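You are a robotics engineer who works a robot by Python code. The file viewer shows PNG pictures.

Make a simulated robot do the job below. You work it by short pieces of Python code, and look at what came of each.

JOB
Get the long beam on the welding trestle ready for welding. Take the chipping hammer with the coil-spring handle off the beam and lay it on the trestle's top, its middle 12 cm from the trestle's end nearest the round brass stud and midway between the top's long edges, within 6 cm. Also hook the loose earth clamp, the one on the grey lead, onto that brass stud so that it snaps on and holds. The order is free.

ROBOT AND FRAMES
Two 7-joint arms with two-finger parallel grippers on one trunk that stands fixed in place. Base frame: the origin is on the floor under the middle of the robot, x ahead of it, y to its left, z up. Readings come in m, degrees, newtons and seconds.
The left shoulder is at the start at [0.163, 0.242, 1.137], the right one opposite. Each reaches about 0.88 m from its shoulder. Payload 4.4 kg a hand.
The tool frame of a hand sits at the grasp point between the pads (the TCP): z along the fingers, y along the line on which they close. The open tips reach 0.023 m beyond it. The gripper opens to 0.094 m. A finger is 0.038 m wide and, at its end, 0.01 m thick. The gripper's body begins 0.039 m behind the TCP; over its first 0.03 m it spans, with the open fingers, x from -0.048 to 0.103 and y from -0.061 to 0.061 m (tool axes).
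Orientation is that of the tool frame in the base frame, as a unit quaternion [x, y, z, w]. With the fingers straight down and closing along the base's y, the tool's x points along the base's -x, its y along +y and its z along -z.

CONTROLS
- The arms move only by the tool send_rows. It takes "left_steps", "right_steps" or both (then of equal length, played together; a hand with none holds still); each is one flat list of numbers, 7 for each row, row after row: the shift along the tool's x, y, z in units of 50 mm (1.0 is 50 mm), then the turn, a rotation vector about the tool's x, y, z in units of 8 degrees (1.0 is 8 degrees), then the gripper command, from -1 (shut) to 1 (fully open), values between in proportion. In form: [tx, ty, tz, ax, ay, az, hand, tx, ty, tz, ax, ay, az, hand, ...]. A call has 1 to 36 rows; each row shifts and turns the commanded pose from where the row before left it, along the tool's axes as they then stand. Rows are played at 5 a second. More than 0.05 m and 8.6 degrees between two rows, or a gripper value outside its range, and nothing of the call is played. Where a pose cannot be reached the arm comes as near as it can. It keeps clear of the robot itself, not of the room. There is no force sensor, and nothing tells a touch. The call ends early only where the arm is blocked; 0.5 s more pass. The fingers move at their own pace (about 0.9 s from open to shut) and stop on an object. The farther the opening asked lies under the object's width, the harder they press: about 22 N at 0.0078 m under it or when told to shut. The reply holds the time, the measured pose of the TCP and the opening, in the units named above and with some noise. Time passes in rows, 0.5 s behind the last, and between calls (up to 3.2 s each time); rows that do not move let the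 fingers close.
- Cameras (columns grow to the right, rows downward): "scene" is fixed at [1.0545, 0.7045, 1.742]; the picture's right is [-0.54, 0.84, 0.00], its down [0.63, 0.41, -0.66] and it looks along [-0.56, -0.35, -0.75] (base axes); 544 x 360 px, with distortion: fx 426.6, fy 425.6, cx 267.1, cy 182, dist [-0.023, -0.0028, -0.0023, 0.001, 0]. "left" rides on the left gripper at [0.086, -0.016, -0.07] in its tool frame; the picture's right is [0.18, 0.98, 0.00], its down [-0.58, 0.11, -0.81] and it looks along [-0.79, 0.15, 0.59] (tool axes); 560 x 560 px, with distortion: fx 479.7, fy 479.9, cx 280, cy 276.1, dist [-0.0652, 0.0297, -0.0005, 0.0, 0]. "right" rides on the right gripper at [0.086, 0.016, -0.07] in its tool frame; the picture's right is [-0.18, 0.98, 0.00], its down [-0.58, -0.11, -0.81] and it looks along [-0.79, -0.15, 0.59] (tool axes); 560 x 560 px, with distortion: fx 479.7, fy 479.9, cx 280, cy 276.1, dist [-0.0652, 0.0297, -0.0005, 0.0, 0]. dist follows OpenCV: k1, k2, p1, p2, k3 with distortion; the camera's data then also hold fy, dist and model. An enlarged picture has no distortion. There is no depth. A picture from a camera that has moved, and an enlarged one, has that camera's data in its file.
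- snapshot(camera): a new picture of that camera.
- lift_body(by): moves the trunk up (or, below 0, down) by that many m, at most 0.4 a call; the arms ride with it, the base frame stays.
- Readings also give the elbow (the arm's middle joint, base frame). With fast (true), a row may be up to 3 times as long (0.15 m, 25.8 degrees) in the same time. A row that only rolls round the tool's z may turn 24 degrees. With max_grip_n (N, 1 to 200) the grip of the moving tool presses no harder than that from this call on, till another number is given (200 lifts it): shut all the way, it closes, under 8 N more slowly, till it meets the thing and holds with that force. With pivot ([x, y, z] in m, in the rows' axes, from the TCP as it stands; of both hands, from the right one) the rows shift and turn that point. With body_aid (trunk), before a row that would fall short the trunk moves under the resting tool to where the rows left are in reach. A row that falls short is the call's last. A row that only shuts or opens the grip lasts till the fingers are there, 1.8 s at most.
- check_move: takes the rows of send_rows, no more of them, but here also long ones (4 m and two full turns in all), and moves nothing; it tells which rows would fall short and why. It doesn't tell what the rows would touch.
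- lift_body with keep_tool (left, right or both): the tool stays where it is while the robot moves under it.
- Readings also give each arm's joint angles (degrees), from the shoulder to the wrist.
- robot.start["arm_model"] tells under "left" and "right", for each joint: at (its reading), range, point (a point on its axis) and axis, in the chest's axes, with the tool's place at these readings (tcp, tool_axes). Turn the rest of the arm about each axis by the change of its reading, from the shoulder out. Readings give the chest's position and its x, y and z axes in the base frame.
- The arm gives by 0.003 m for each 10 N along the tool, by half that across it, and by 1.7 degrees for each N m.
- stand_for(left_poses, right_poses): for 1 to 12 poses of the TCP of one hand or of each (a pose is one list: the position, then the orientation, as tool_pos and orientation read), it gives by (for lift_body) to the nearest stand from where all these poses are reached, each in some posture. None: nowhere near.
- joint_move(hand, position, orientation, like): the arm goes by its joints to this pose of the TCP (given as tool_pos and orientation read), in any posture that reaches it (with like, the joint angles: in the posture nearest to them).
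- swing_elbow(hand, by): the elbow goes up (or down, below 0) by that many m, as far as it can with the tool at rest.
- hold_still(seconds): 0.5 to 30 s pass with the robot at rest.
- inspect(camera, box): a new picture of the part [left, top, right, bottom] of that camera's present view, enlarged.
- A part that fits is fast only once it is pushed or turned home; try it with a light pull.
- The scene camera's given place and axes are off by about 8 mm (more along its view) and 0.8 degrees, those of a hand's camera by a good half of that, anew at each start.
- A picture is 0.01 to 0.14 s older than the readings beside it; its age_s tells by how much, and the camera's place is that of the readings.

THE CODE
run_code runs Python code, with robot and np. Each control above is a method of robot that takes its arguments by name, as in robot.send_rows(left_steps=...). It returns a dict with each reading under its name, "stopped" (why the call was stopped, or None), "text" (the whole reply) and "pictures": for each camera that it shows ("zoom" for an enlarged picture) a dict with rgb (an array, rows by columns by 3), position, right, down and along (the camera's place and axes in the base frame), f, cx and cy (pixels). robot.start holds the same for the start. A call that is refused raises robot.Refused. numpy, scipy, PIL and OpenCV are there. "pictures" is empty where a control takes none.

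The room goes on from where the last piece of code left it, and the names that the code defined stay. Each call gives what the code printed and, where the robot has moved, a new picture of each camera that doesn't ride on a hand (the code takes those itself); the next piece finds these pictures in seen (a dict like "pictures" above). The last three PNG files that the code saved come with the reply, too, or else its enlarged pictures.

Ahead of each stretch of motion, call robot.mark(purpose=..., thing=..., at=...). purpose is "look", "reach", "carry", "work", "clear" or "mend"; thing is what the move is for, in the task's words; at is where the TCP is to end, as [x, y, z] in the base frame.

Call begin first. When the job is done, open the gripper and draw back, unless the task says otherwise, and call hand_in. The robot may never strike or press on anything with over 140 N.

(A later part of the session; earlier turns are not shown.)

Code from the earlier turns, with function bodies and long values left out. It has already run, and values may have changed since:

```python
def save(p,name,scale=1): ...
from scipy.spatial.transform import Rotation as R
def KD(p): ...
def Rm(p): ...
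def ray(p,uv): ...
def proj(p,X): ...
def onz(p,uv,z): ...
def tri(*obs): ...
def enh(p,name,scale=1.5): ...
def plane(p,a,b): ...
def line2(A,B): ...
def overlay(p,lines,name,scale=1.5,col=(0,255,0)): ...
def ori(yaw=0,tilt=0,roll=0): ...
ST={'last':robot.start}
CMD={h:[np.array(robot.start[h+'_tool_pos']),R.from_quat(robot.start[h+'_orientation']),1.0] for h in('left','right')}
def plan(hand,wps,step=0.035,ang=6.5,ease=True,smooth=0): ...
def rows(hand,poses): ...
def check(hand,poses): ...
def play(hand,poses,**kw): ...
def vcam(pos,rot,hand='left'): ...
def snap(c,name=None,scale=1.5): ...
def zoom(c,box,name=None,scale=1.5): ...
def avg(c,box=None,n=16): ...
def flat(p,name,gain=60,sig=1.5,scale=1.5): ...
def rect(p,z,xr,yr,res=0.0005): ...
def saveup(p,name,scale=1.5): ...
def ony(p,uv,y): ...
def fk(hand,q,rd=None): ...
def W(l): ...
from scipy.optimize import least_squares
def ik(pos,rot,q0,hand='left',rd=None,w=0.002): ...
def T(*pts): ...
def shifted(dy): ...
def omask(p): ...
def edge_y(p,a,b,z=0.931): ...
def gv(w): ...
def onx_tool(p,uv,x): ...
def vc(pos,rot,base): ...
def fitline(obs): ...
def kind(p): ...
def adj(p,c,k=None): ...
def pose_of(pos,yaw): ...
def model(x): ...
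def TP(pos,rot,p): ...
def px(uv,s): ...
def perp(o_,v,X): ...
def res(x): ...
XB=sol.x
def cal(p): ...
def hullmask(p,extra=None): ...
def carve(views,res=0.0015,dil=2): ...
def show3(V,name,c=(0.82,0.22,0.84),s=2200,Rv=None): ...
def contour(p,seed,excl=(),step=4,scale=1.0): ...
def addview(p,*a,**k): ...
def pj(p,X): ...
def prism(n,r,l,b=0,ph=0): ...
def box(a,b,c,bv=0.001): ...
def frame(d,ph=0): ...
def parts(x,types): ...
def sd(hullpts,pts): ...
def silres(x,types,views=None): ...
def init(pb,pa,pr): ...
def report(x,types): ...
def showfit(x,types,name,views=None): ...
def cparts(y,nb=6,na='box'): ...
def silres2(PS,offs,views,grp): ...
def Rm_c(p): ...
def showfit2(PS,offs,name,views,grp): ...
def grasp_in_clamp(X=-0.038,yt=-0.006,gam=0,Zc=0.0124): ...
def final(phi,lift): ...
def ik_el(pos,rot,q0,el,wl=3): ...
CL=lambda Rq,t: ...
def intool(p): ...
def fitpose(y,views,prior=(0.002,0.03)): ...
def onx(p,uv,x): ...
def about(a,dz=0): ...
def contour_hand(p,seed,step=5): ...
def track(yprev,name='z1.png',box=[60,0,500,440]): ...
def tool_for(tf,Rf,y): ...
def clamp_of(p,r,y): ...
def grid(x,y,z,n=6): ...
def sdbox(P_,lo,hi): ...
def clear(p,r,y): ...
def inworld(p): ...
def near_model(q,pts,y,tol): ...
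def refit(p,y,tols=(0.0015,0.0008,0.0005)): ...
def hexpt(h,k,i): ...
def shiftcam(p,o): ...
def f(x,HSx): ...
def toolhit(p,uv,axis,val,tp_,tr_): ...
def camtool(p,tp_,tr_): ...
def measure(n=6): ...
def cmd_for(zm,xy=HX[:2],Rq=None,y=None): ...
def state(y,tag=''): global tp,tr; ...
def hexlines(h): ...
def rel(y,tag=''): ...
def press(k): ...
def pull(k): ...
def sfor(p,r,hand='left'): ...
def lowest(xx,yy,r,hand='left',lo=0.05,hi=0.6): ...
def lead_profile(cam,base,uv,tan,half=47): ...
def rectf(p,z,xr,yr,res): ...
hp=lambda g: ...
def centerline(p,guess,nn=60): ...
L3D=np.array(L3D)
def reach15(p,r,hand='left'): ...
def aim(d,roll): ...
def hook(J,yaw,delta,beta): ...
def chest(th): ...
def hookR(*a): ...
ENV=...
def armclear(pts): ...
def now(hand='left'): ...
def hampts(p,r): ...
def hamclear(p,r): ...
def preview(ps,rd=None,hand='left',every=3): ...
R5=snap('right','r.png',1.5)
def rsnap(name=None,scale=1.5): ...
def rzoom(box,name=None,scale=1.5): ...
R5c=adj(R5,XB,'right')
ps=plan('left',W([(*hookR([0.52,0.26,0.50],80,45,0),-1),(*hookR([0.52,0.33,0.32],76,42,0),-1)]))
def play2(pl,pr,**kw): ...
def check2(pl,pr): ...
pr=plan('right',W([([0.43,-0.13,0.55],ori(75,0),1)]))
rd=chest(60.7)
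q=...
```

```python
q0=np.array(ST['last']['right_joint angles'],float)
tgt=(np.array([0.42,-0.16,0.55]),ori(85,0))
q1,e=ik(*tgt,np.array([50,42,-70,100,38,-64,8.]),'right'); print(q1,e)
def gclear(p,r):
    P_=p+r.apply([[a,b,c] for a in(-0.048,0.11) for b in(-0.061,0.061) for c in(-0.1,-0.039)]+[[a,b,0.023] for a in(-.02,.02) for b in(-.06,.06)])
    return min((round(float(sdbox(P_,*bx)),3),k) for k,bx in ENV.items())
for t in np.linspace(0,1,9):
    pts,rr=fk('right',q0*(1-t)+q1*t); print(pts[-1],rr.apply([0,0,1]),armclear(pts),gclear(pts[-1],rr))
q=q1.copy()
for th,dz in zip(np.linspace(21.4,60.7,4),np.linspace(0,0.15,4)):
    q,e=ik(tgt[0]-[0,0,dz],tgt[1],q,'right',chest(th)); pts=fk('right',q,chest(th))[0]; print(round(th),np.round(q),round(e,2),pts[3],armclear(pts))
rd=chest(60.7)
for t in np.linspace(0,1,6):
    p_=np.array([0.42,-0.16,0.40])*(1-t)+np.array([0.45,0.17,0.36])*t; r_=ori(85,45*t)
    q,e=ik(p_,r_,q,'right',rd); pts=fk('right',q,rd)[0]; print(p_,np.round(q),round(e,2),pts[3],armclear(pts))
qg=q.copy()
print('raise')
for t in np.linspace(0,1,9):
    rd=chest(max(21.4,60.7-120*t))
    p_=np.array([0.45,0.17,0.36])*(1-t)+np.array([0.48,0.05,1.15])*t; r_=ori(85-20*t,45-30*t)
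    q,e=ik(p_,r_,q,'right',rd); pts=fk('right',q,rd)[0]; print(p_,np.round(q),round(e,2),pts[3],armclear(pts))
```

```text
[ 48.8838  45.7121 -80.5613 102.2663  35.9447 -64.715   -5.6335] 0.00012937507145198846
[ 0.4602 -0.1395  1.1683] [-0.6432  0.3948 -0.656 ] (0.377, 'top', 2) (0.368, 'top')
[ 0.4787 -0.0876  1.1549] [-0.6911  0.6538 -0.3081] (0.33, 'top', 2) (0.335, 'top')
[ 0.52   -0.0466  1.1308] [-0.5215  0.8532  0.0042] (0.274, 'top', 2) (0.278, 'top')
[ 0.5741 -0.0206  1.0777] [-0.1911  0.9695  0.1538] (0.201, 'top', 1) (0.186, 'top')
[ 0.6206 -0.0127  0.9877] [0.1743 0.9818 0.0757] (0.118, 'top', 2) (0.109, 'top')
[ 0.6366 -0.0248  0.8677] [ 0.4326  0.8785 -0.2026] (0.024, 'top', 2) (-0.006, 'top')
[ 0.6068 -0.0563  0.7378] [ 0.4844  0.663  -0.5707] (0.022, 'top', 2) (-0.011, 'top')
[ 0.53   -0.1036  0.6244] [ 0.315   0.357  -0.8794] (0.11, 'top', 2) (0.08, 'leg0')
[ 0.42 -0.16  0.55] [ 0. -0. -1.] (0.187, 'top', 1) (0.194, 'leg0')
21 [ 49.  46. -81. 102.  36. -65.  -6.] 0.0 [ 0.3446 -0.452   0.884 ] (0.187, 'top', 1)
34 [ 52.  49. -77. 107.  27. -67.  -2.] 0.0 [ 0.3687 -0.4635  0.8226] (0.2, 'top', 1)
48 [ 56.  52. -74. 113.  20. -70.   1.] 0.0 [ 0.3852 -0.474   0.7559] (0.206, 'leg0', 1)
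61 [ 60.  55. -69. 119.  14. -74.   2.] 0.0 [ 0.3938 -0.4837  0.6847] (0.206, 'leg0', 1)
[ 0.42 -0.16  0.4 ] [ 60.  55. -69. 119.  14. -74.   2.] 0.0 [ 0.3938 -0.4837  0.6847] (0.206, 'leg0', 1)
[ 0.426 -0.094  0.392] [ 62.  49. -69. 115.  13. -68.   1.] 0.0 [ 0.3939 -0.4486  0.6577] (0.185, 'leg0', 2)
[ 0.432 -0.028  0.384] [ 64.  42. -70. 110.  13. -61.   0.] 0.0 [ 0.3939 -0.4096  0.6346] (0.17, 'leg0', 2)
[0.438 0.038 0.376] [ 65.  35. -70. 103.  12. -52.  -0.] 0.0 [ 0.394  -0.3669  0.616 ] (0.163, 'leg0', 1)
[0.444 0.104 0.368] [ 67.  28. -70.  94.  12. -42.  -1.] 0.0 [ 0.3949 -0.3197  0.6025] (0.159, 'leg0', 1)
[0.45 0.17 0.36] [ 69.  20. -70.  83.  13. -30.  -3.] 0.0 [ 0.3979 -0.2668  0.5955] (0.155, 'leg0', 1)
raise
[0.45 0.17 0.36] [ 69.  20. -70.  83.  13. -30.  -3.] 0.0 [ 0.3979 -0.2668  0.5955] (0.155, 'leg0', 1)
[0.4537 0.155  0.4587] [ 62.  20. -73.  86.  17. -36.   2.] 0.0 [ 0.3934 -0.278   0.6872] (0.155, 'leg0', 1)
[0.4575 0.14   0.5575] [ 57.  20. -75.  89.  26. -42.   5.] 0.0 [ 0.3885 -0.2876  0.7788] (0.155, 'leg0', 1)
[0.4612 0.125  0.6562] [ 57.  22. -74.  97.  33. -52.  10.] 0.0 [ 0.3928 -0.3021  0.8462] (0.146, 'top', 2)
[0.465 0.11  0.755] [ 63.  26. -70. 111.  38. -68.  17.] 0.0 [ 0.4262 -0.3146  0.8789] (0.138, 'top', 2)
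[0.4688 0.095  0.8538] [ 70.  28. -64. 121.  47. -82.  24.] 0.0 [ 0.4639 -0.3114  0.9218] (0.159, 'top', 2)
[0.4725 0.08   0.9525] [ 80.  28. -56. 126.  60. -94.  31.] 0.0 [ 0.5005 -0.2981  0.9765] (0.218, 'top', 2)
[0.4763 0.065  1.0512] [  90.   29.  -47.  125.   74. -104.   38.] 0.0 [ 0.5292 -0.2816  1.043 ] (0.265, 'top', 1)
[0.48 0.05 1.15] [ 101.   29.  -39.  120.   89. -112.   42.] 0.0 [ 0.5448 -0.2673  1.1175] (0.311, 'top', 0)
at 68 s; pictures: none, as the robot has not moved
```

```python
def wristpath(hand,q0,q1,p1,r1,n,bulge=np.zeros(3),g=1):
    out=[]; p0=CMD[hand][0]; w=np.ones(n); w[0]=w[-1]=0.33; w[1]=w[-2]=0.67; T=np.cumsum(w)/w.sum(); Q=[]
    for t in T:
        qn=q0*(1-t)+q1*t; pt=p0*(1-t)+p1*t+bulge*4*t*(1-t)
        s=least_squares(lambda d: np.r_[(fk(hand,qn+np.r_[d,0,0,0])[0][-1]-pt)*1000,d*0.05],np.zeros(4))
        q=qn+np.r_[s.x,0,0,0]; out.append((pt,fk(hand,q)[1],g)); Q.append(q)
    out[-1]=(p1,r1,g); return out,Q
pr,Q=wristpath('right',q0,q1,*tgt,32,bulge=np.array([0.02,0,0]))
prev=CMD['right']
for a,q in zip(pr,Q):
    pts=fk('right',q)[0]; print(a[0],np.round(q),round(np.degrees((prev[1].inv()*a[1]).magnitude()),1),pts[3],armclear(pts),gclear(a[0],a[1])); prev=a
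for ex in([(tgt[0],ori(25,0),1)],[(tgt[0],ori(145,0),1)]):
    print(robot.check_move(right_steps=rows('right',pr+ex))['text'])
```

```text
[ 0.4604 -0.1402  1.1632] [  85.   67.  -35.  120.  -33.   93. -104.] 3.5 [ 0.4407 -0.5015  1.1284] (0.371, 'top', 2) (0.364, 'top')
[ 0.4612 -0.1407  1.1493] [  82.   69.  -37.  121.  -31.   89. -102.] 7.4 [ 0.4304 -0.5112  1.1227] (0.354, 'top', 2) (0.353, 'top')
[ 0.4623 -0.1413  1.1287] [ 79.  71. -39. 122. -29.  84. -99.] 11.1 [ 0.415  -0.5244  1.1158] (0.331, 'top', 2) (0.34, 'top')
[ 0.4632 -0.142   1.108 ] [ 75.  73. -42. 122. -27.  79. -95.] 11.2 [ 0.3999 -0.5361  1.1108] (0.31, 'top', 2) (0.314, 'top')
[ 0.4639 -0.1427  1.0873] [ 72.  75. -44. 123. -24.  74. -92.] 11.2 [ 0.3855 -0.5463  1.1071] (0.289, 'top', 2) (0.284, 'top')
[ 0.4644 -0.1433  1.0667] [ 69.  77. -47. 124. -22.  68. -89.] 11.1 [ 0.3721 -0.555   1.1043] (0.271, 'top', 2) (0.258, 'top')
[ 0.4648 -0.144   1.046 ] [ 67.  79. -50. 125. -20.  63. -85.] 11.0 [ 0.3599 -0.5623  1.1021] (0.255, 'top', 2) (0.236, 'top')
[ 0.465  -0.1447  1.0253] [ 64.  80. -52. 125. -17.  58. -82.] 10.9 [ 0.349  -0.5682  1.1001] (0.24, 'top', 2) (0.219, 'top')
[ 0.465  -0.1453  1.0047] [ 62.  81. -55. 126. -15.  52. -79.] 10.7 [ 0.3394 -0.5731  1.0978] (0.228, 'top', 2) (0.209, 'top')
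[ 0.4648 -0.146   0.984 ] [ 60.  82. -57. 127. -13.  47. -75.] 10.6 [ 0.3312 -0.5768  1.0951] (0.218, 'top', 2) (0.202, 'top')
[ 0.4644 -0.1467  0.9633] [ 58.  82. -60. 128. -10.  42. -72.] 10.4 [ 0.3243 -0.5797  1.0918] (0.21, 'top', 2) (0.192, 'top')
[ 0.4639 -0.1473  0.9427] [ 56.  82. -62. 128.  -8.  36. -69.] 10.2 [ 0.3185 -0.5818  1.0878] (0.204, 'top', 2) (0.176, 'top')
[ 0.4632 -0.148   0.922 ] [ 54.  82. -64. 129.  -6.  31. -65.] 9.9 [ 0.3139 -0.583   1.0829] (0.199, 'top', 2) (0.165, 'top')
[ 0.4623 -0.1487  0.9013] [ 53.  82. -66. 129.  -3.  26. -62.] 9.7 [ 0.3104 -0.5836  1.0772] (0.195, 'top', 2) (0.161, 'top')
[ 0.4612 -0.1493  0.8807] [ 52.  81. -67. 129.  -1.  20. -59.] 9.5 [ 0.3078 -0.5835  1.0706] (0.193, 'top', 2) (0.154, 'top')
[ 0.46 -0.15  0.86] [ 51.  80. -69. 130.   1.  15. -56.] 9.2 [ 0.3062 -0.5827  1.0632] (0.191, 'top', 2) (0.158, 'top')
[ 0.4586 -0.1507  0.8393] [ 50.  79. -70. 130.   3.  10. -52.] 9.0 [ 0.3053 -0.5812  1.055 ] (0.191, 'top', 2) (0.17, 'top')
[ 0.457  -0.1513  0.8187] [ 49.  78. -72. 129.   6.   4. -49.] 8.8 [ 0.3053 -0.579   1.046 ] (0.191, 'top', 2) (0.167, 'top')
[ 0.4552 -0.152   0.798 ] [ 49.  77. -73. 129.   8.  -1. -46.] 8.6 [ 0.3059 -0.576   1.0364] (0.192, 'top', 2) (0.158, 'top')
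[ 0.4532 -0.1527  0.7773] [ 48.  75. -74. 128.  10.  -6. -42.] 8.4 [ 0.3073 -0.5722  1.0261] (0.193, 'top', 2) (0.157, 'top')
[ 0.4511 -0.1533  0.7567] [ 48.  73. -75. 128.  13. -12. -39.] 8.2 [ 0.3092 -0.5675  1.0152] (0.195, 'top', 2) (0.158, 'top')
[ 0.4488 -0.154   0.736 ] [ 48.  71. -76. 127.  15. -17. -36.] 8.1 [ 0.3117 -0.5619  1.0037] (0.196, 'top', 2) (0.157, 'top')
[ 0.4463 -0.1547  0.7153] [ 48.  69. -76. 125.  17. -22. -32.] 7.9 [ 0.3147 -0.5552  0.9917] (0.196, 'top', 2) (0.158, 'top')
[ 0.4436 -0.1553  0.6947] [ 48.  67. -77. 124.  20. -27. -29.] 7.8 [ 0.3182 -0.5475  0.9793] (0.196, 'top', 2) (0.166, 'top')
[ 0.4408 -0.156   0.674 ] [ 48.  64. -78. 122.  22. -33. -26.] 7.8 [ 0.322  -0.5386  0.9665] (0.198, 'top', 2) (0.179, 'top')
[ 0.4378 -0.1567  0.6533] [ 48.  62. -78. 120.  24. -38. -22.] 7.7 [ 0.326  -0.5284  0.9533] (0.199, 'top', 2) (0.189, 'leg0')
[ 0.4346 -0.1573  0.6327] [ 48.  59. -79. 117.  27. -43. -19.] 7.7 [ 0.3302 -0.5168  0.9397] (0.202, 'top', 2) (0.19, 'leg0')
[ 0.4312 -0.158   0.612 ] [ 48.  56. -79. 114.  29. -49. -16.] 7.8 [ 0.3345 -0.5037  0.9259] (0.206, 'top', 2) (0.193, 'leg0')
[ 0.4276 -0.1587  0.5913] [ 48.  53. -80. 111.  31. -54. -12.] 7.9 [ 0.3386 -0.4888  0.9118] (0.204, 'top', 1) (0.195, 'top')
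[ 0.4239 -0.1593  0.5707] [ 49.  49. -80. 107.  34. -59.  -9.] 8.1 [ 0.3425 -0.472   0.8975] (0.195, 'top', 1) (0.195, 'leg0')
[ 0.4213 -0.1598  0.5568] [ 49.  47. -80. 104.  35. -63.  -7.] 5.6 [ 0.345  -0.4595  0.8878] (0.189, 'top', 1) (0.194, 'leg0')
[ 0.42 -0.16  0.55] [ 49.  46. -81. 102.  36. -65.  -6.] 2.8 [ 0.3461 -0.453   0.883 ] (0.187, 'top', 1) (0.194, 'leg0')
every row is in reach
every row is in reach
at 68 s; pictures: scene
```

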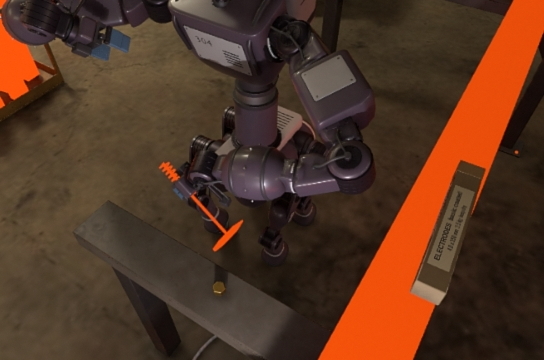

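```python
prr=plan('right',pr,step=0.04,ang=8.3,ease=False); print(len(prr))
ps=plan('left',W([(*hookR([0.52,0.26,0.50],80,45,0),-1),(*hookR([0.52,0.33,0.32],76,42,0),-1)]),step=0.02,smooth=2); print(len(ps))
print(robot.check_move(right_steps=rows('right',prr+[(tgt[0],ori(25,0),1)])[:36*7])['text'])
if len(prr)<=36:
    robot.mark(purpose='mend',thing='grey lead of the fallen earth clamp',at=[float(v) for v in ps[-1][0]])
    play2(ps,prr); now('left'); now('right')
    R6=rsnap('r.png',2); overlay(R6,[L3D],'r.png',2); L6=snap('left','l.png',1.2)
```

```text
34
23
every row is in reach
left stopped: None pos [0.488  0.2231 0.459 ] err [-0.0048  0.002  -0.0021] ang 0.31 w 0.0295 j [41.6, 36.6, -61.0, 50.6, 121.2, -52.7, -124.9] elbow [0.3117, 0.4157, 0.8381]
right stopped: None pos [ 0.4211 -0.161   0.5504] err [ 0.0011 -0.001   0.0004] ang 0.35 w 0.0939 j [50.4, 45.8, -82.3, 101.9, 36.9, -63.8, -5.0] elbow [0.3513, -0.4531, 0.8884]
left arm clearance (0.151, 'beam', 0) wrist [0.5191 0.3396 0.5679] shoulder [0.159  0.2427 1.1343]
right arm clearance (0.186, 'top', 1) wrist [ 0.4212 -0.1604  0.7121] shoulder [ 0.1619 -0.2428  1.1357]
at 75 s; pictures: scene, r.png, l.png
```

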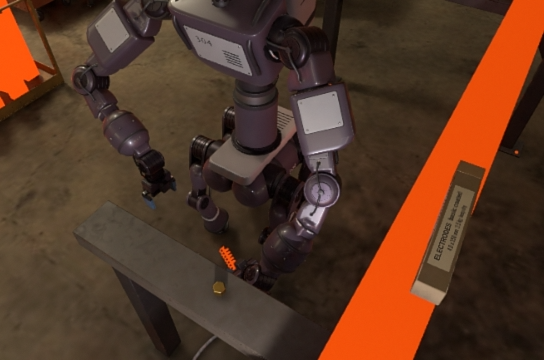

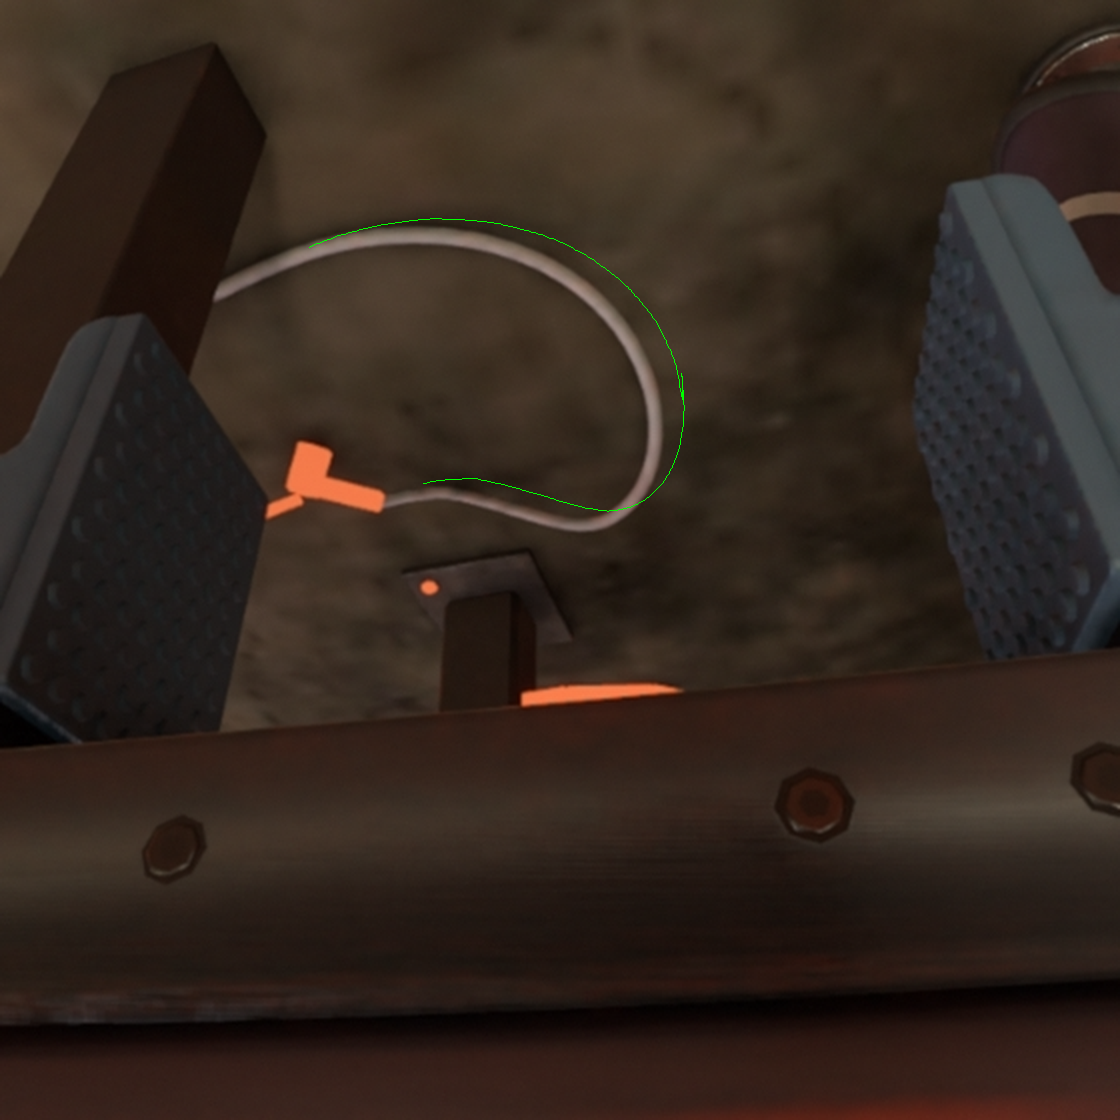

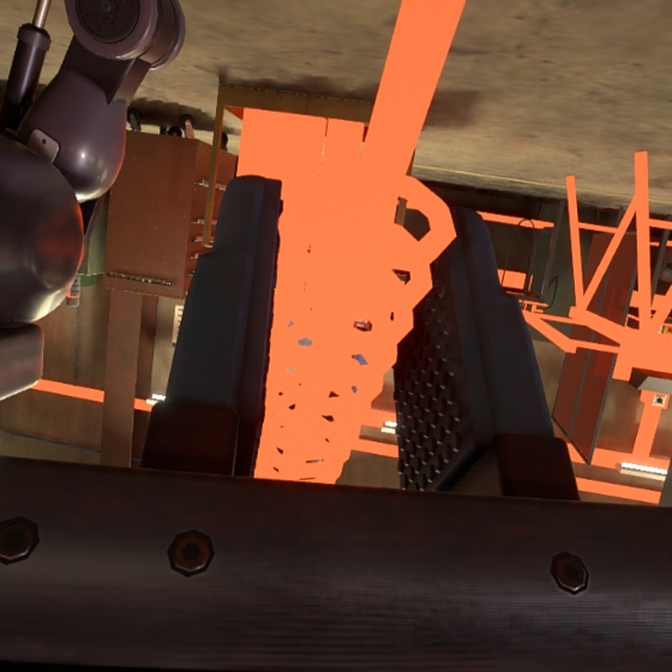

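```python
q=np.array(ST['last']['left_joint angles'],float); ok=True
for th,dz in zip(np.linspace(21.8,60.7,5),np.linspace(0,0.15,5)):
    q,e=ik(CMD['left'][0]-[0,0,dz],CMD['left'][1],q,'left',chest(th)); pts=fk('left',q,chest(th))[0]; c=armclear(pts); print(round(th),np.round(q),round(e,2),pts[3],c); ok&=c[0]>0.06
if ok:
    robot.mark(purpose='mend',thing='grey lead of the fallen earth clamp',at=[0.49,0.22,0.31])
    r=robot.lift_body(by=-0.15); ST['last']=r; print(r['text'])
    for h in('left','right'): CMD[h]=[np.array(r[h+'_tool_pos']),R.from_quat(r[h+'_orientation']),CMD[h][2]]; now(h)
    R7=rsnap('r.png',2)
```

```text
22 [  42.   37.  -61.   51.  121.  -52. -124.] 0.0 [0.3154 0.4147 0.8376] (0.15, 'beam', 0)
32 [  45.   42.  -59.   60.  119.  -48. -123.] 0.0 [0.3334 0.4381 0.8056] (0.127, 'beam', 0)
41 [  48.   46.  -57.   67.  117.  -43. -122.] 0.0 [0.3501 0.4591 0.7706] (0.11, 'beam', 0)
51 [  51.   51.  -54.   75.  115.  -40. -120.] 0.0 [0.3649 0.4784 0.7327] (0.105, 'beam', 0)
61 [  56.   56.  -52.   81.  112.  -36. -117.] 0.0 [0.3774 0.4962 0.6924] (0.113, 'beam', 0)
clock: 77.2
left_tool_pos: [0.4922, 0.2222, 0.3094]
left_orientation: [0.721, 0.56, -0.323, 0.25]
left_gripper_width: 0.0295
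left_joint angles: [42.6, 37.5, -23.2, 71.9, 87.8, -61.2, -114.0]
left_elbow: [0.2687, 0.4279, 0.6434]
right_tool_pos: [0.4201, -0.159, 0.3992]
right_orientation: [-0.677, 0.736, 0.002, 0.0]
right_gripper_width: 0.0939
right_joint angles: [49.7, 49.6, -58.7, 114.0, 20.0, -75.2, -11.1]
right_elbow: [0.3208, -0.4707, 0.675]
trunk travel left (down, up): [0.0, 0.388]
chest position: [0.2303, -0.0005, 0.9921]
chest axes: [[0.6388, 0.0, -0.7694], [0.0, 1.0, 0.0], [0.7694, 0.0, 0.6388]]
left arm clearance (0.195, 'beam', 0) wrist [0.522  0.3391 0.4165] shoulder [0.2568 0.2426 0.9688]
right arm clearance (0.207, 'leg0', 1) wrist [ 0.4192 -0.161   0.5604] shoulder [ 0.2594 -0.243   0.9687]
at 77 s; pictures: scene, r.png
```

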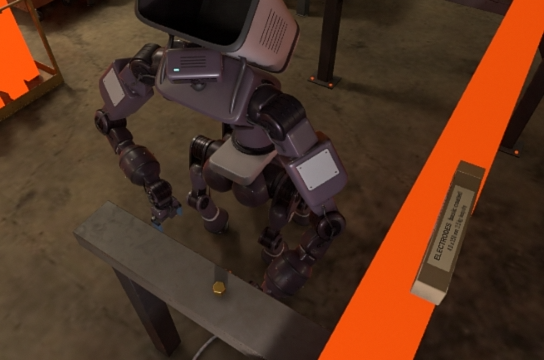

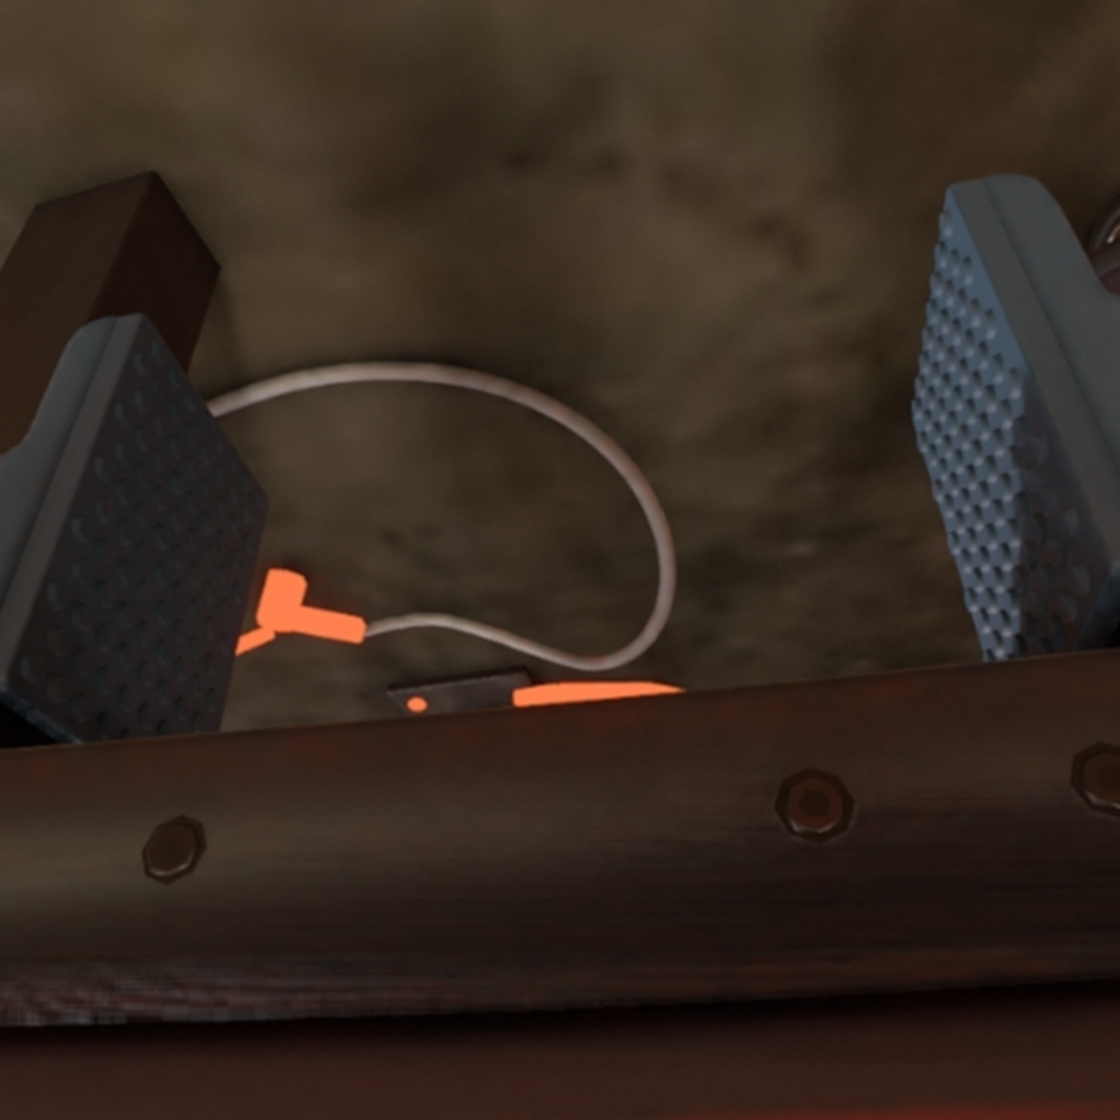

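```python
from scipy import ndimage as ndi
from scipy.interpolate import splprep, splev
def trace(p,pts,s=2,n=80,hw=6):
    g=ndi.gaussian_filter(np.asarray(p['rgb']).astype(float)[...,2],0.8)
    pts=np.array([px(u,s) for u in pts])
    for it in range(3):
        tck,_=splprep(pts.T,s=0 if it==0 else len(pts)*0.08,k=3); u=np.linspace(0,1,n); c=np.array(splev(u,tck)).T; d=np.array(splev(u,tck,der=1)).T; d/=np.linalg.norm(d,axis=1)[:,None]; nn=d[:,::-1]*[1,-1]
        o=np.linspace(-hw,hw,49); new=[]
        for a,b in zip(c,nn):
            v=ndi.map_coordinates(g,(a[None]+o[:,None]*b).T[::-1],order=1); w=np.clip(v-(v.min()*0.6+v.max()*0.4),0,None); w=np.minimum(w,w.max()*0.5); new.append(a+b*(w@o)/w.sum())
        pts=np.array(new)
    return pts
T5=trace(R5c,[(432,575),(420,520),(420,460),(445,395),(490,360),(540,349),(590,362),(622,392),(630,430),(621,475),(612,522)])
T6=trace(R6,[(228,292),(300,256),(400,236),(500,247),(580,287),(635,350),(655,425),(645,485),(615,520),(580,527),(520,513),(450,495),(400,498)])
T7=trace(R7,[(225,402),(300,378),(400,371),(500,386),(590,432),(648,495),(668,570),(655,625),(625,657),(590,665),(530,648),(450,624),(385,624)])
def cdist(uv,T):
    a,b=T[:-1],T[1:]; d=b-a; t=np.clip(((uv[:,None]-a)*d).sum(2)/(d*d).sum(1),0,1); return np.linalg.norm(uv[:,None]-(a+t[...,None]*d),axis=2).min(1)
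def fitcurve(views,init,nk=14,lam=300):
    s_=np.r_[0,np.cumsum(np.linalg.norm(np.diff(init,axis=0),axis=1))]; K0=np.array([np.interp(np.linspace(0,s_[-1],nk),s_,init[:,i]) for i in range(3)]).T
    from scipy.interpolate import CubicSpline
    cur=lambda K: CubicSpline(np.linspace(0,1,nk),K)(np.linspace(0,1,120))
    def f(v):
        K=v.reshape(-1,3); C=cur(K); L=np.linalg.norm(np.diff(K,axis=0),axis=1)
        return np.r_[np.concatenate([cdist(T,proj(p,C)) for p,T in views]),np.diff(K,3,axis=0).ravel()*lam,np.diff(L)*500,(K-K0).ravel()*10]
    s=least_squares(f,K0.ravel(),loss='soft_l1',x_scale=0.01); C=cur(s.x.reshape(-1,3)); print([round(float(np.sqrt(np.mean(cdist(T,proj(p,C))**2))),2) for p,T in views]); return C
init=np.vstack([[0.78,0.15,0.01],L3D[:26:3],L3D[32::3],[0.735,0.41,0.015]])
C1=fitcurve([(R5c,T5),(R6,T6),(R7,T7)],init)
print(C1[::4])
hp=hampts(np.array(ST['last']['left_tool_pos']),R.from_quat(ST['last']['left_orientation']))
overlay(R7,[C1,hp[[1,2]],hp[[0,3]]],'r.png',2)
```

```text
[0.98, 1.56, 0.61]
[[0.7693 0.1448 0.023 ]
 [0.742  0.1394 0.0194]
 [0.7145 0.1358 0.0168]
 [0.6871 0.1343 0.0152]
 [0.6598 0.1348 0.0146]
 [0.6328 0.1377 0.0152]
 [0.6064 0.1429 0.0168]
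 [0.5809 0.1505 0.0196]
 [0.5567 0.1607 0.0235]
 [0.5344 0.1735 0.0285]
 [0.5145 0.1889 0.0345]
 [0.4977 0.2068 0.0414]
 [0.4844 0.2272 0.0486]
 [0.4751 0.2496 0.0558]
 [0.4697 0.2734 0.0627]
 [0.4681 0.298  0.0687]
 [0.4702 0.3227 0.0739]
 [0.4756 0.347  0.0781]
 [0.4843 0.3703 0.0813]
 [0.4963 0.3922 0.0835]
 [0.5115 0.4116 0.0841]
 [0.5302 0.427  0.0824]
 [0.5517 0.4377 0.0776]
 [0.5744 0.4437 0.0693]
 [0.5971 0.4454 0.0579]
 [0.6201 0.4438 0.0454]
 [0.6435 0.4399 0.034 ]
 [0.6675 0.4341 0.0254]
 [0.6919 0.4264 0.0211]
 [0.7165 0.4169 0.0224]]
at 77 s; pictures: r.png
```

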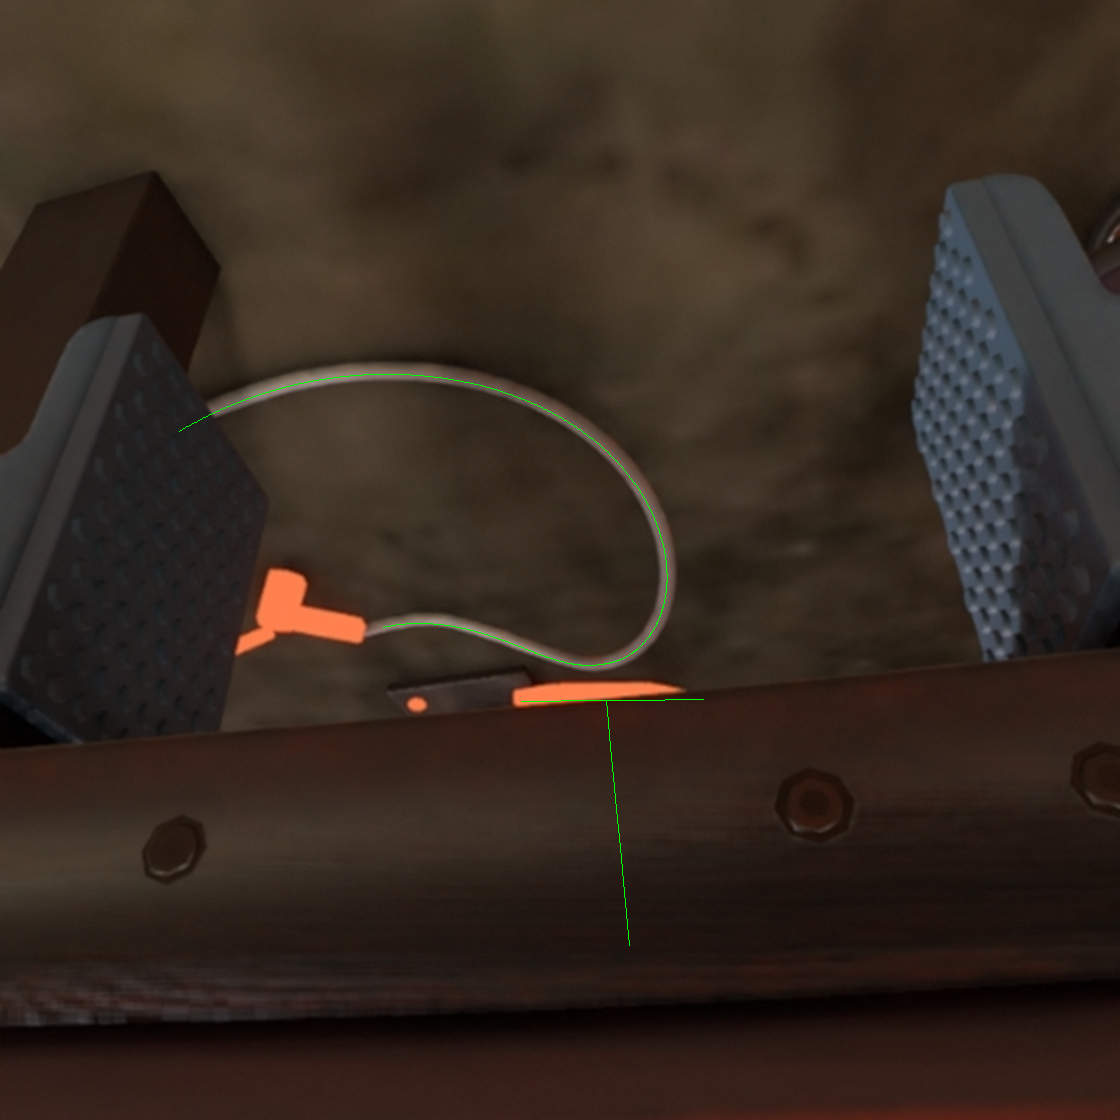

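```python
for z in(0.05,0.042,0.035):
  for de in(42,35):
    ps=plan('left',W([(*hookR([0.555,0.34,0.11],76,de,-4),-1),(*hookR([0.555,0.34,z+0.008],76,de,-8),-1),(*hookR([0.483,0.358,z],76,de,0),-1)]),step=0.02)
    print(z,de,len(ps)); check('left',ps); preview(ps,every=100)
```

```text
0.05 42 11
every row is in reach
[0.4948 0.2233 0.3037] [  43.   37.  -23.   70.   88.  -61. -115.] 0.0 [0.2763 0.4235 0.6401] (0.198, 'beam', 0) (0.148, 'floor')
[0.4558 0.2491 0.1911] [  55.   25.  -19.   25.   95.  -62. -148.] 0.0 [0.3395 0.3344 0.613 ] (0.174, 'floor', 2) (0.036, 'floor')
0.05 35 11
left hand would fall short: row 7 (row 7: the arm is stretched; short by 0.008 m and 1.0 degrees; no clear posture reaches the last pose from here; it does with the tool turned by [29.0, -7.0, 0.0] degrees about the base axes; with body_aid the robot looks for a place from which the rows are in reach)
[0.4952 0.2251 0.3048] [  43.   37.  -23.   70.   89.  -62. -116.] 0.0 [0.2766 0.4237 0.6402] (0.198, 'beam', 0) (0.148, 'floor')
[0.4602 0.2666 0.2038] [  63.   26.  -43.   10.  125.  -69. -160.] 0.34 [0.3824 0.3202 0.6212] (0.184, 'floor', 2) (0.036, 'floor')
0.042 42 12
left hand would fall short: row 8 (row 8: the arm is stretched; short by 0.008 m and 0.0 degrees; another posture of the arm reaches the last pose; with body_aid the robot looks for a place from which the rows are in reach)
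[0.4946 0.2232 0.304 ] [  43.   37.  -23.   70.   88.  -61. -115.] 0.0 [0.2761 0.4237 0.6402] (0.198, 'beam', 0) (0.148, 'floor')
[0.4558 0.2491 0.1831] [  62.   23.  -29.   10.  107.  -62. -158.] 0.06 [0.3792 0.3053 0.6171] (0.167, 'floor', 2) (0.028, 'floor')
0.042 35 11
left hand would fall short: row 7 (row 7: the arm is stretched; short by 0.015 m and 1.0 degrees; no clear posture reaches the last pose from here; it does with the tool turned by [29.0, -7.0, 0.0] degrees about the base axes; with body_aid the robot looks for a place from which the rows are in reach)
[0.4953 0.2252 0.3046] [  43.   37.  -23.   70.   89.  -62. -116.] 0.0 [0.2768 0.4236 0.6401] (0.198, 'beam', 0) (0.147, 'floor')
[0.4602 0.2666 0.1958] [  65.   27.  -72.   10.  155.  -67. -162.] 0.99 [0.3812 0.3194 0.6206] (0.182, 'floor', 2) (0.028, 'floor')
0.035 42 12
left hand would fall short: row 8 (row 8: the arm is stretched; short by 0.014 m and 1.0 degrees; no clear posture reaches the last pose from here; with body_aid the robot looks for a place from which the rows are in reach)
[0.4947 0.2233 0.3038] [  43.   37.  -23.   70.   88.  -61. -115.] 0.0 [0.2762 0.4236 0.6401] (0.198, 'beam', 0) (0.148, 'floor')
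[0.4558 0.2491 0.1761] [  64.   25.  -62.   10.  142.  -59. -160.] 0.64 [0.3779 0.3046 0.6166] (0.165, 'floor', 2) (0.021, 'floor')
0.035 35 12
left hand would fall short: row 7, 8 (row 7: the arm is stretched; short by 0.008 m and 0.0 degrees; no clear posture reaches the last pose from here; with body_aid the robot looks for a place from which the rows are in reach)
[0.4951 0.225  0.3049] [  43.   37.  -23.   70.   89.  -62. -116.] 0.0 [0.2765 0.4238 0.6403] (0.198, 'beam', 0) (0.148, 'floor')
[0.4602 0.2666 0.1888] [  65.   27.  -79.   10.  162.  -66. -163.] 1.56 [0.3801 0.3185 0.6201] (0.18, 'floor', 2) (0.021, 'floor')
at 77 s; pictures: scene
```

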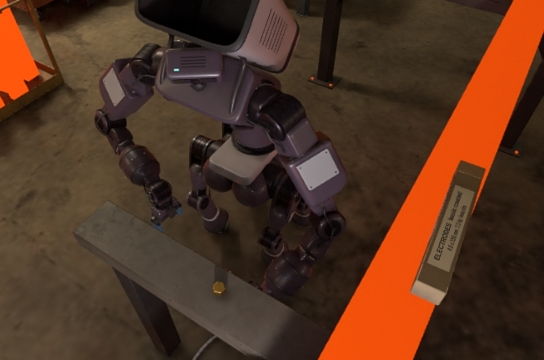

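```python
A=[(*hookR([0.548,0.338,0.12],76,44,-12),-1),(*hookR([0.554,0.34,0.060],76,44,-22),-1)]
B=[(*hookR([0.505,0.353,0.050],76,44,-16),-1),(*hookR([0.484,0.358,0.049],76,44,-8),-1)]
ps=plan('left',W(A+B),step=0.015,ang=5); check('left',ps); preview(ps,every=1)
from scipy.spatial.distance import cdist as cd3
for p_,r_,g_ in ps:
    h=hampts(p_,r_); print(np.round(h[1],3),'head-lead',round(cd3(np.linspace(h[1],h[2],30),C1).min(),3),'shaft-lead',round(cd3(np.linspace(h[0],h[3],60),C1).min(),3))
```

```text
every row is in reach
[0.4922 0.223  0.3047] [  43.   37.  -23.   71.   88.  -61. -116.] 0.0 [0.2724 0.425  0.6407] (0.197, 'beam', 0) (0.148, 'floor')
[0.4921 0.2245 0.2952] [  43.   36.  -22.   69.   88.  -59. -119.] 0.0 [0.2714 0.4197 0.6378] (0.202, 'beam', 0) (0.138, 'floor')
[0.4921 0.2268 0.281 ] [  43.   35.  -22.   66.   89.  -57. -125.] 0.0 [0.2705 0.4111 0.6333] (0.21, 'beam', 0) (0.122, 'floor')
[0.492  0.2292 0.2668] [  43.   33.  -20.   62.   90.  -56. -131.] 0.0 [0.2705 0.4016 0.6286] (0.219, 'beam', 0) (0.106, 'floor')
[0.4917 0.2314 0.2527] [  44.   31.  -19.   58.   91.  -54. -137.] 0.0 [0.272  0.391  0.6239] (0.227, 'leg0', 2) (0.091, 'floor')
[0.4883 0.233  0.2388] [  45.   29.  -18.   53.   93.  -54. -144.] 0.0 [0.2752 0.3798 0.6194] (0.222, 'floor', 2) (0.076, 'floor')
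[0.4849 0.2345 0.2249] [  46.   27.  -16.   48.   95.  -54. -151.] 0.0 [0.2809 0.3676 0.6152] (0.208, 'floor', 2) (0.061, 'floor')
[0.4816 0.2361 0.211 ] [  48.   26.  -14.   42.   97.  -54. -158.] 0.0 [0.2902 0.3541 0.6113] (0.194, 'floor', 2) (0.046, 'floor')
[0.4782 0.2377 0.1971] [  50.   24.  -12.   33.   99.  -55. -167.] 0.0 [0.3058 0.3387 0.6084] (0.179, 'floor', 2) (0.032, 'floor')
[0.472  0.2398 0.1866] [  52.   20.   -1.   27.   91.  -58. -172.] 0.17 [0.3142 0.32   0.605 ] (0.17, 'floor', 2) (0.021, 'floor')
[0.4583 0.2435 0.1845] [  51.   20.   -1.   27.   90.  -59. -171.] 0.0 [0.3095 0.322  0.6048] (0.167, 'floor', 2) (0.019, 'floor')
[0.4445 0.2473 0.1825] [  50.   20.   -2.   28.   89.  -59. -168.] 0.0 [0.3005 0.3255 0.6045] (0.166, 'floor', 2) (0.018, 'floor')
[0.4389 0.2487 0.183 ] [  49.   21.   -4.   30.   87.  -59. -162.] 0.0 [0.2965 0.3291 0.605 ] (0.167, 'floor', 2) (0.021, 'floor')
[0.4377 0.2489 0.1842] [  49.   21.   -5.   31.   86.  -59. -157.] 0.0 [0.2965 0.3313 0.6055] (0.169, 'floor', 2) (0.024, 'floor')
[0.4371 0.249  0.1848] [  49.   22.   -6.   32.   85.  -60. -155.] 0.0 [0.297  0.3322 0.6058] (0.169, 'floor', 2) (0.026, 'floor')
[0.458 0.347 0.162] head-lead 0.084 shaft-lead 0.098
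[0.463 0.349 0.152] head-lead 0.074 shaft-lead 0.093
[0.471 0.35  0.136] head-lead 0.057 shaft-lead 0.087
[0.478 0.352 0.12 ] head-lead 0.041 shaft-lead 0.083
[0.486 0.354 0.105] head-lead 0.026 shaft-lead 0.081
[0.487 0.354 0.09 ] head-lead 0.013 shaft-lead 0.077
[0.489 0.354 0.075] head-lead 0.012 shaft-lead 0.075
[0.491 0.354 0.06 ] head-lead 0.023 shaft-lead 0.073
[0.493 0.355 0.046] head-lead 0.037 shaft-lead 0.07
[0.489 0.356 0.035] head-lead 0.045 shaft-lead 0.061
[0.47  0.361 0.033] head-lead 0.04 shaft-lead 0.043
[0.45  0.367 0.032] head-lead 0.037 shaft-lead 0.025
[0.434 0.371 0.035] head-lead 0.034 shaft-lead 0.012
[0.425 0.373 0.038] head-lead 0.032 shaft-lead 0.006
[0.421 0.374 0.04 ] head-lead 0.031 shaft-lead 0.002
at 77 s; pictures: scene
```

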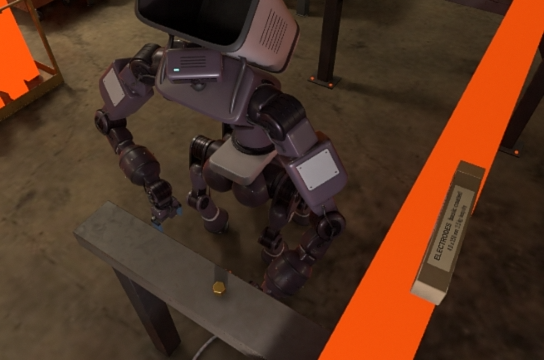

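```python
A=[(*hookR([0.558,0.338,0.125],76,44,-9),-1),(*hookR([0.563,0.338,0.061],76,44,-17),-1)]
B=[(*hookR([0.510,0.351,0.050],76,44,-14),-1),(*hookR([0.488,0.357,0.049],76,44,-8),-1)]
ps=plan('left',W(A+B),step=0.015,ang=5); r=check('left',ps)
if 'every row' in r['text']:
    ps=plan('left',W(A),step=0.02,ang=5)
    robot.mark(purpose='mend',thing='grey lead of the fallen earth clamp',at=[float(v) for v in ps[-1][0]])
    play('left',ps)
def showR(C=None,box=None,name='r.png'):
    p=rzoom(box,None) if box else rsnap()
    hp=hampts(np.array(ST['last']['left_tool_pos']),R.from_quat(ST['last']['left_orientation']))
    overlay(p,[hp[[1,2]],hp[[0,3]]]+([C] if C is not None else []),name,2); return p
R8=showR(C1); R8z=showR(None,[200,220,400,380],'z.png')
```

```text
every row is in reach
stopped: None pos [0.4957 0.2347 0.192 ] err [-0.0001  0.0006 -0.0001] ang 0.33 w 0.0295 j [55.7, 22.6, -12.3, 25.1, 98.3, -56.3, -165.8] elbow [0.3386, 0.3234, 0.6117]
at 79 s; pictures: scene, r.png, z.png
```

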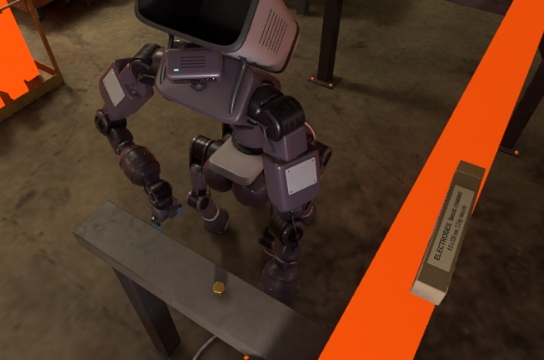

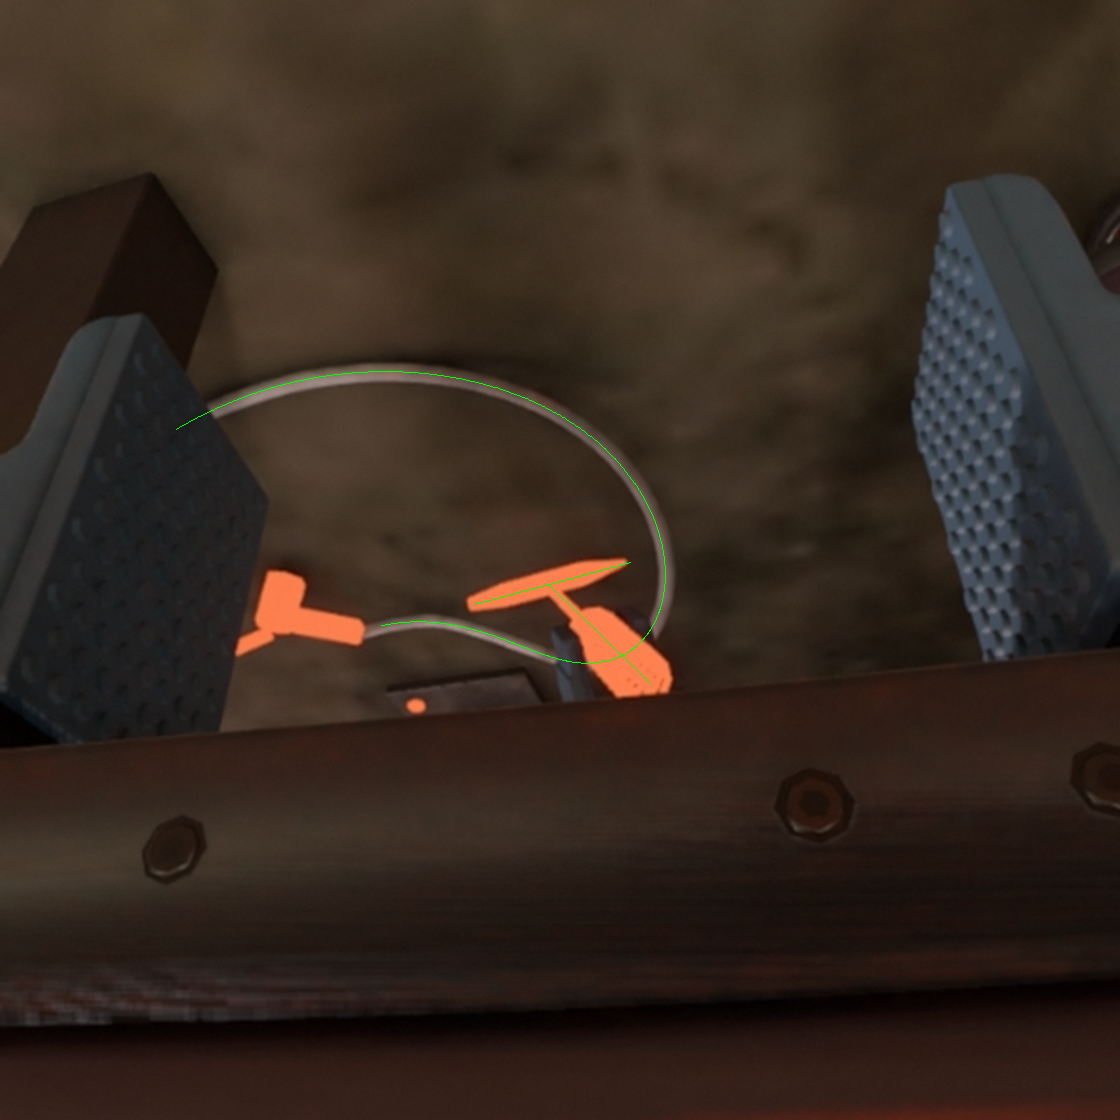

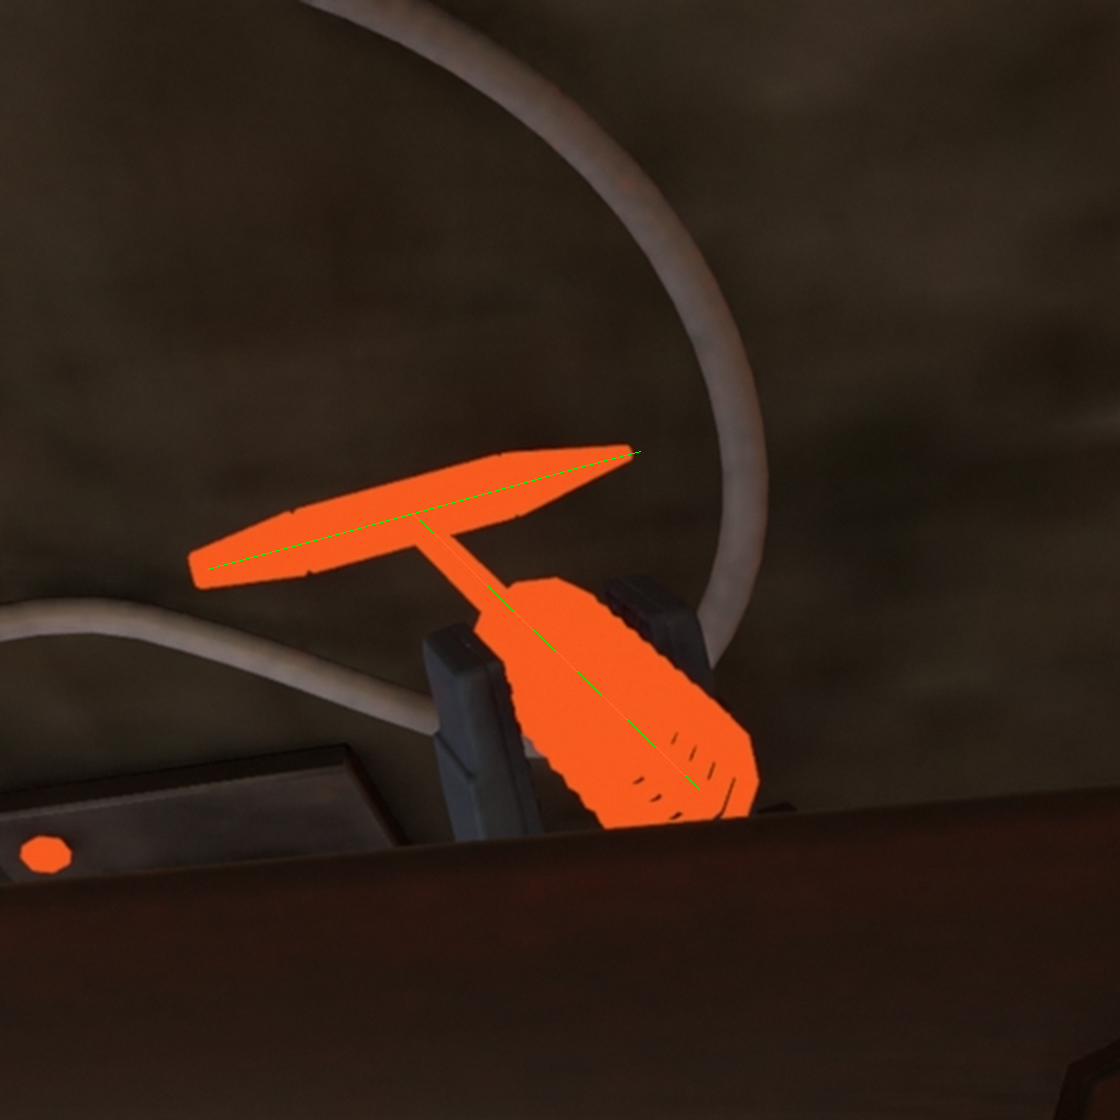

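```python
B=[(*hookR([0.510,0.351,0.050],76,44,-14),-1),(*hookR([0.486,0.357,0.050],76,44,-6),-1),(*hookR([0.478,0.356,0.095],76,34,10),-1)]
ps=plan('left',W(B),step=0.012,ang=4); r=check('left',ps); preview(ps,every=4)
if 'every row' in r['text']:
    robot.mark(purpose='mend',thing='grey lead of the fallen earth clamp',at=[float(v) for v in ps[-1][0]])
    play('left',ps)
    R9=showR(C1); R9z=showR(None,[240,220,440,380],'z.png')
```

```text
every row is in reach
[0.4922 0.2349 0.1914] [  55.   23.  -12.   26.   98.  -57. -165.] 0.0 [0.3385 0.3245 0.6103] (0.175, 'floor', 2) (0.027, 'floor')
[0.4528 0.2446 0.1837] [  51.   23.  -13.   28.   98.  -56. -164.] 0.0 [0.3121 0.3335 0.6079] (0.167, 'floor', 2) (0.021, 'floor')
[0.4529 0.2501 0.201 ] [  51.   26.  -18.   34.   94.  -61. -146.] 0.0 [0.3122 0.3521 0.6131] (0.184, 'floor', 2) (0.043, 'floor')
[0.4762 0.2585 0.2386] [  53.   30.  -20.   38.   94.  -72. -133.] 0.0 [0.3296 0.3692 0.6219] (0.188, 'leg1', 1) (0.065, 'floor')
[0.482  0.2607 0.248 ] [  54.   31.  -20.   38.   95.  -75. -131.] 0.0 [0.335 0.372 0.624] (0.179, 'leg1', 1) (0.071, 'floor')
stopped: None pos [0.48   0.2627 0.2493] err [-0.002   0.002   0.0013] ang 0.38 w 0.0295 j [52.9, 30.3, -18.7, 38.6, 93.4, -74.9, -130.7] elbow [0.3315, 0.37, 0.6243]
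at 83 s; pictures: scene, r.png, z.png
```

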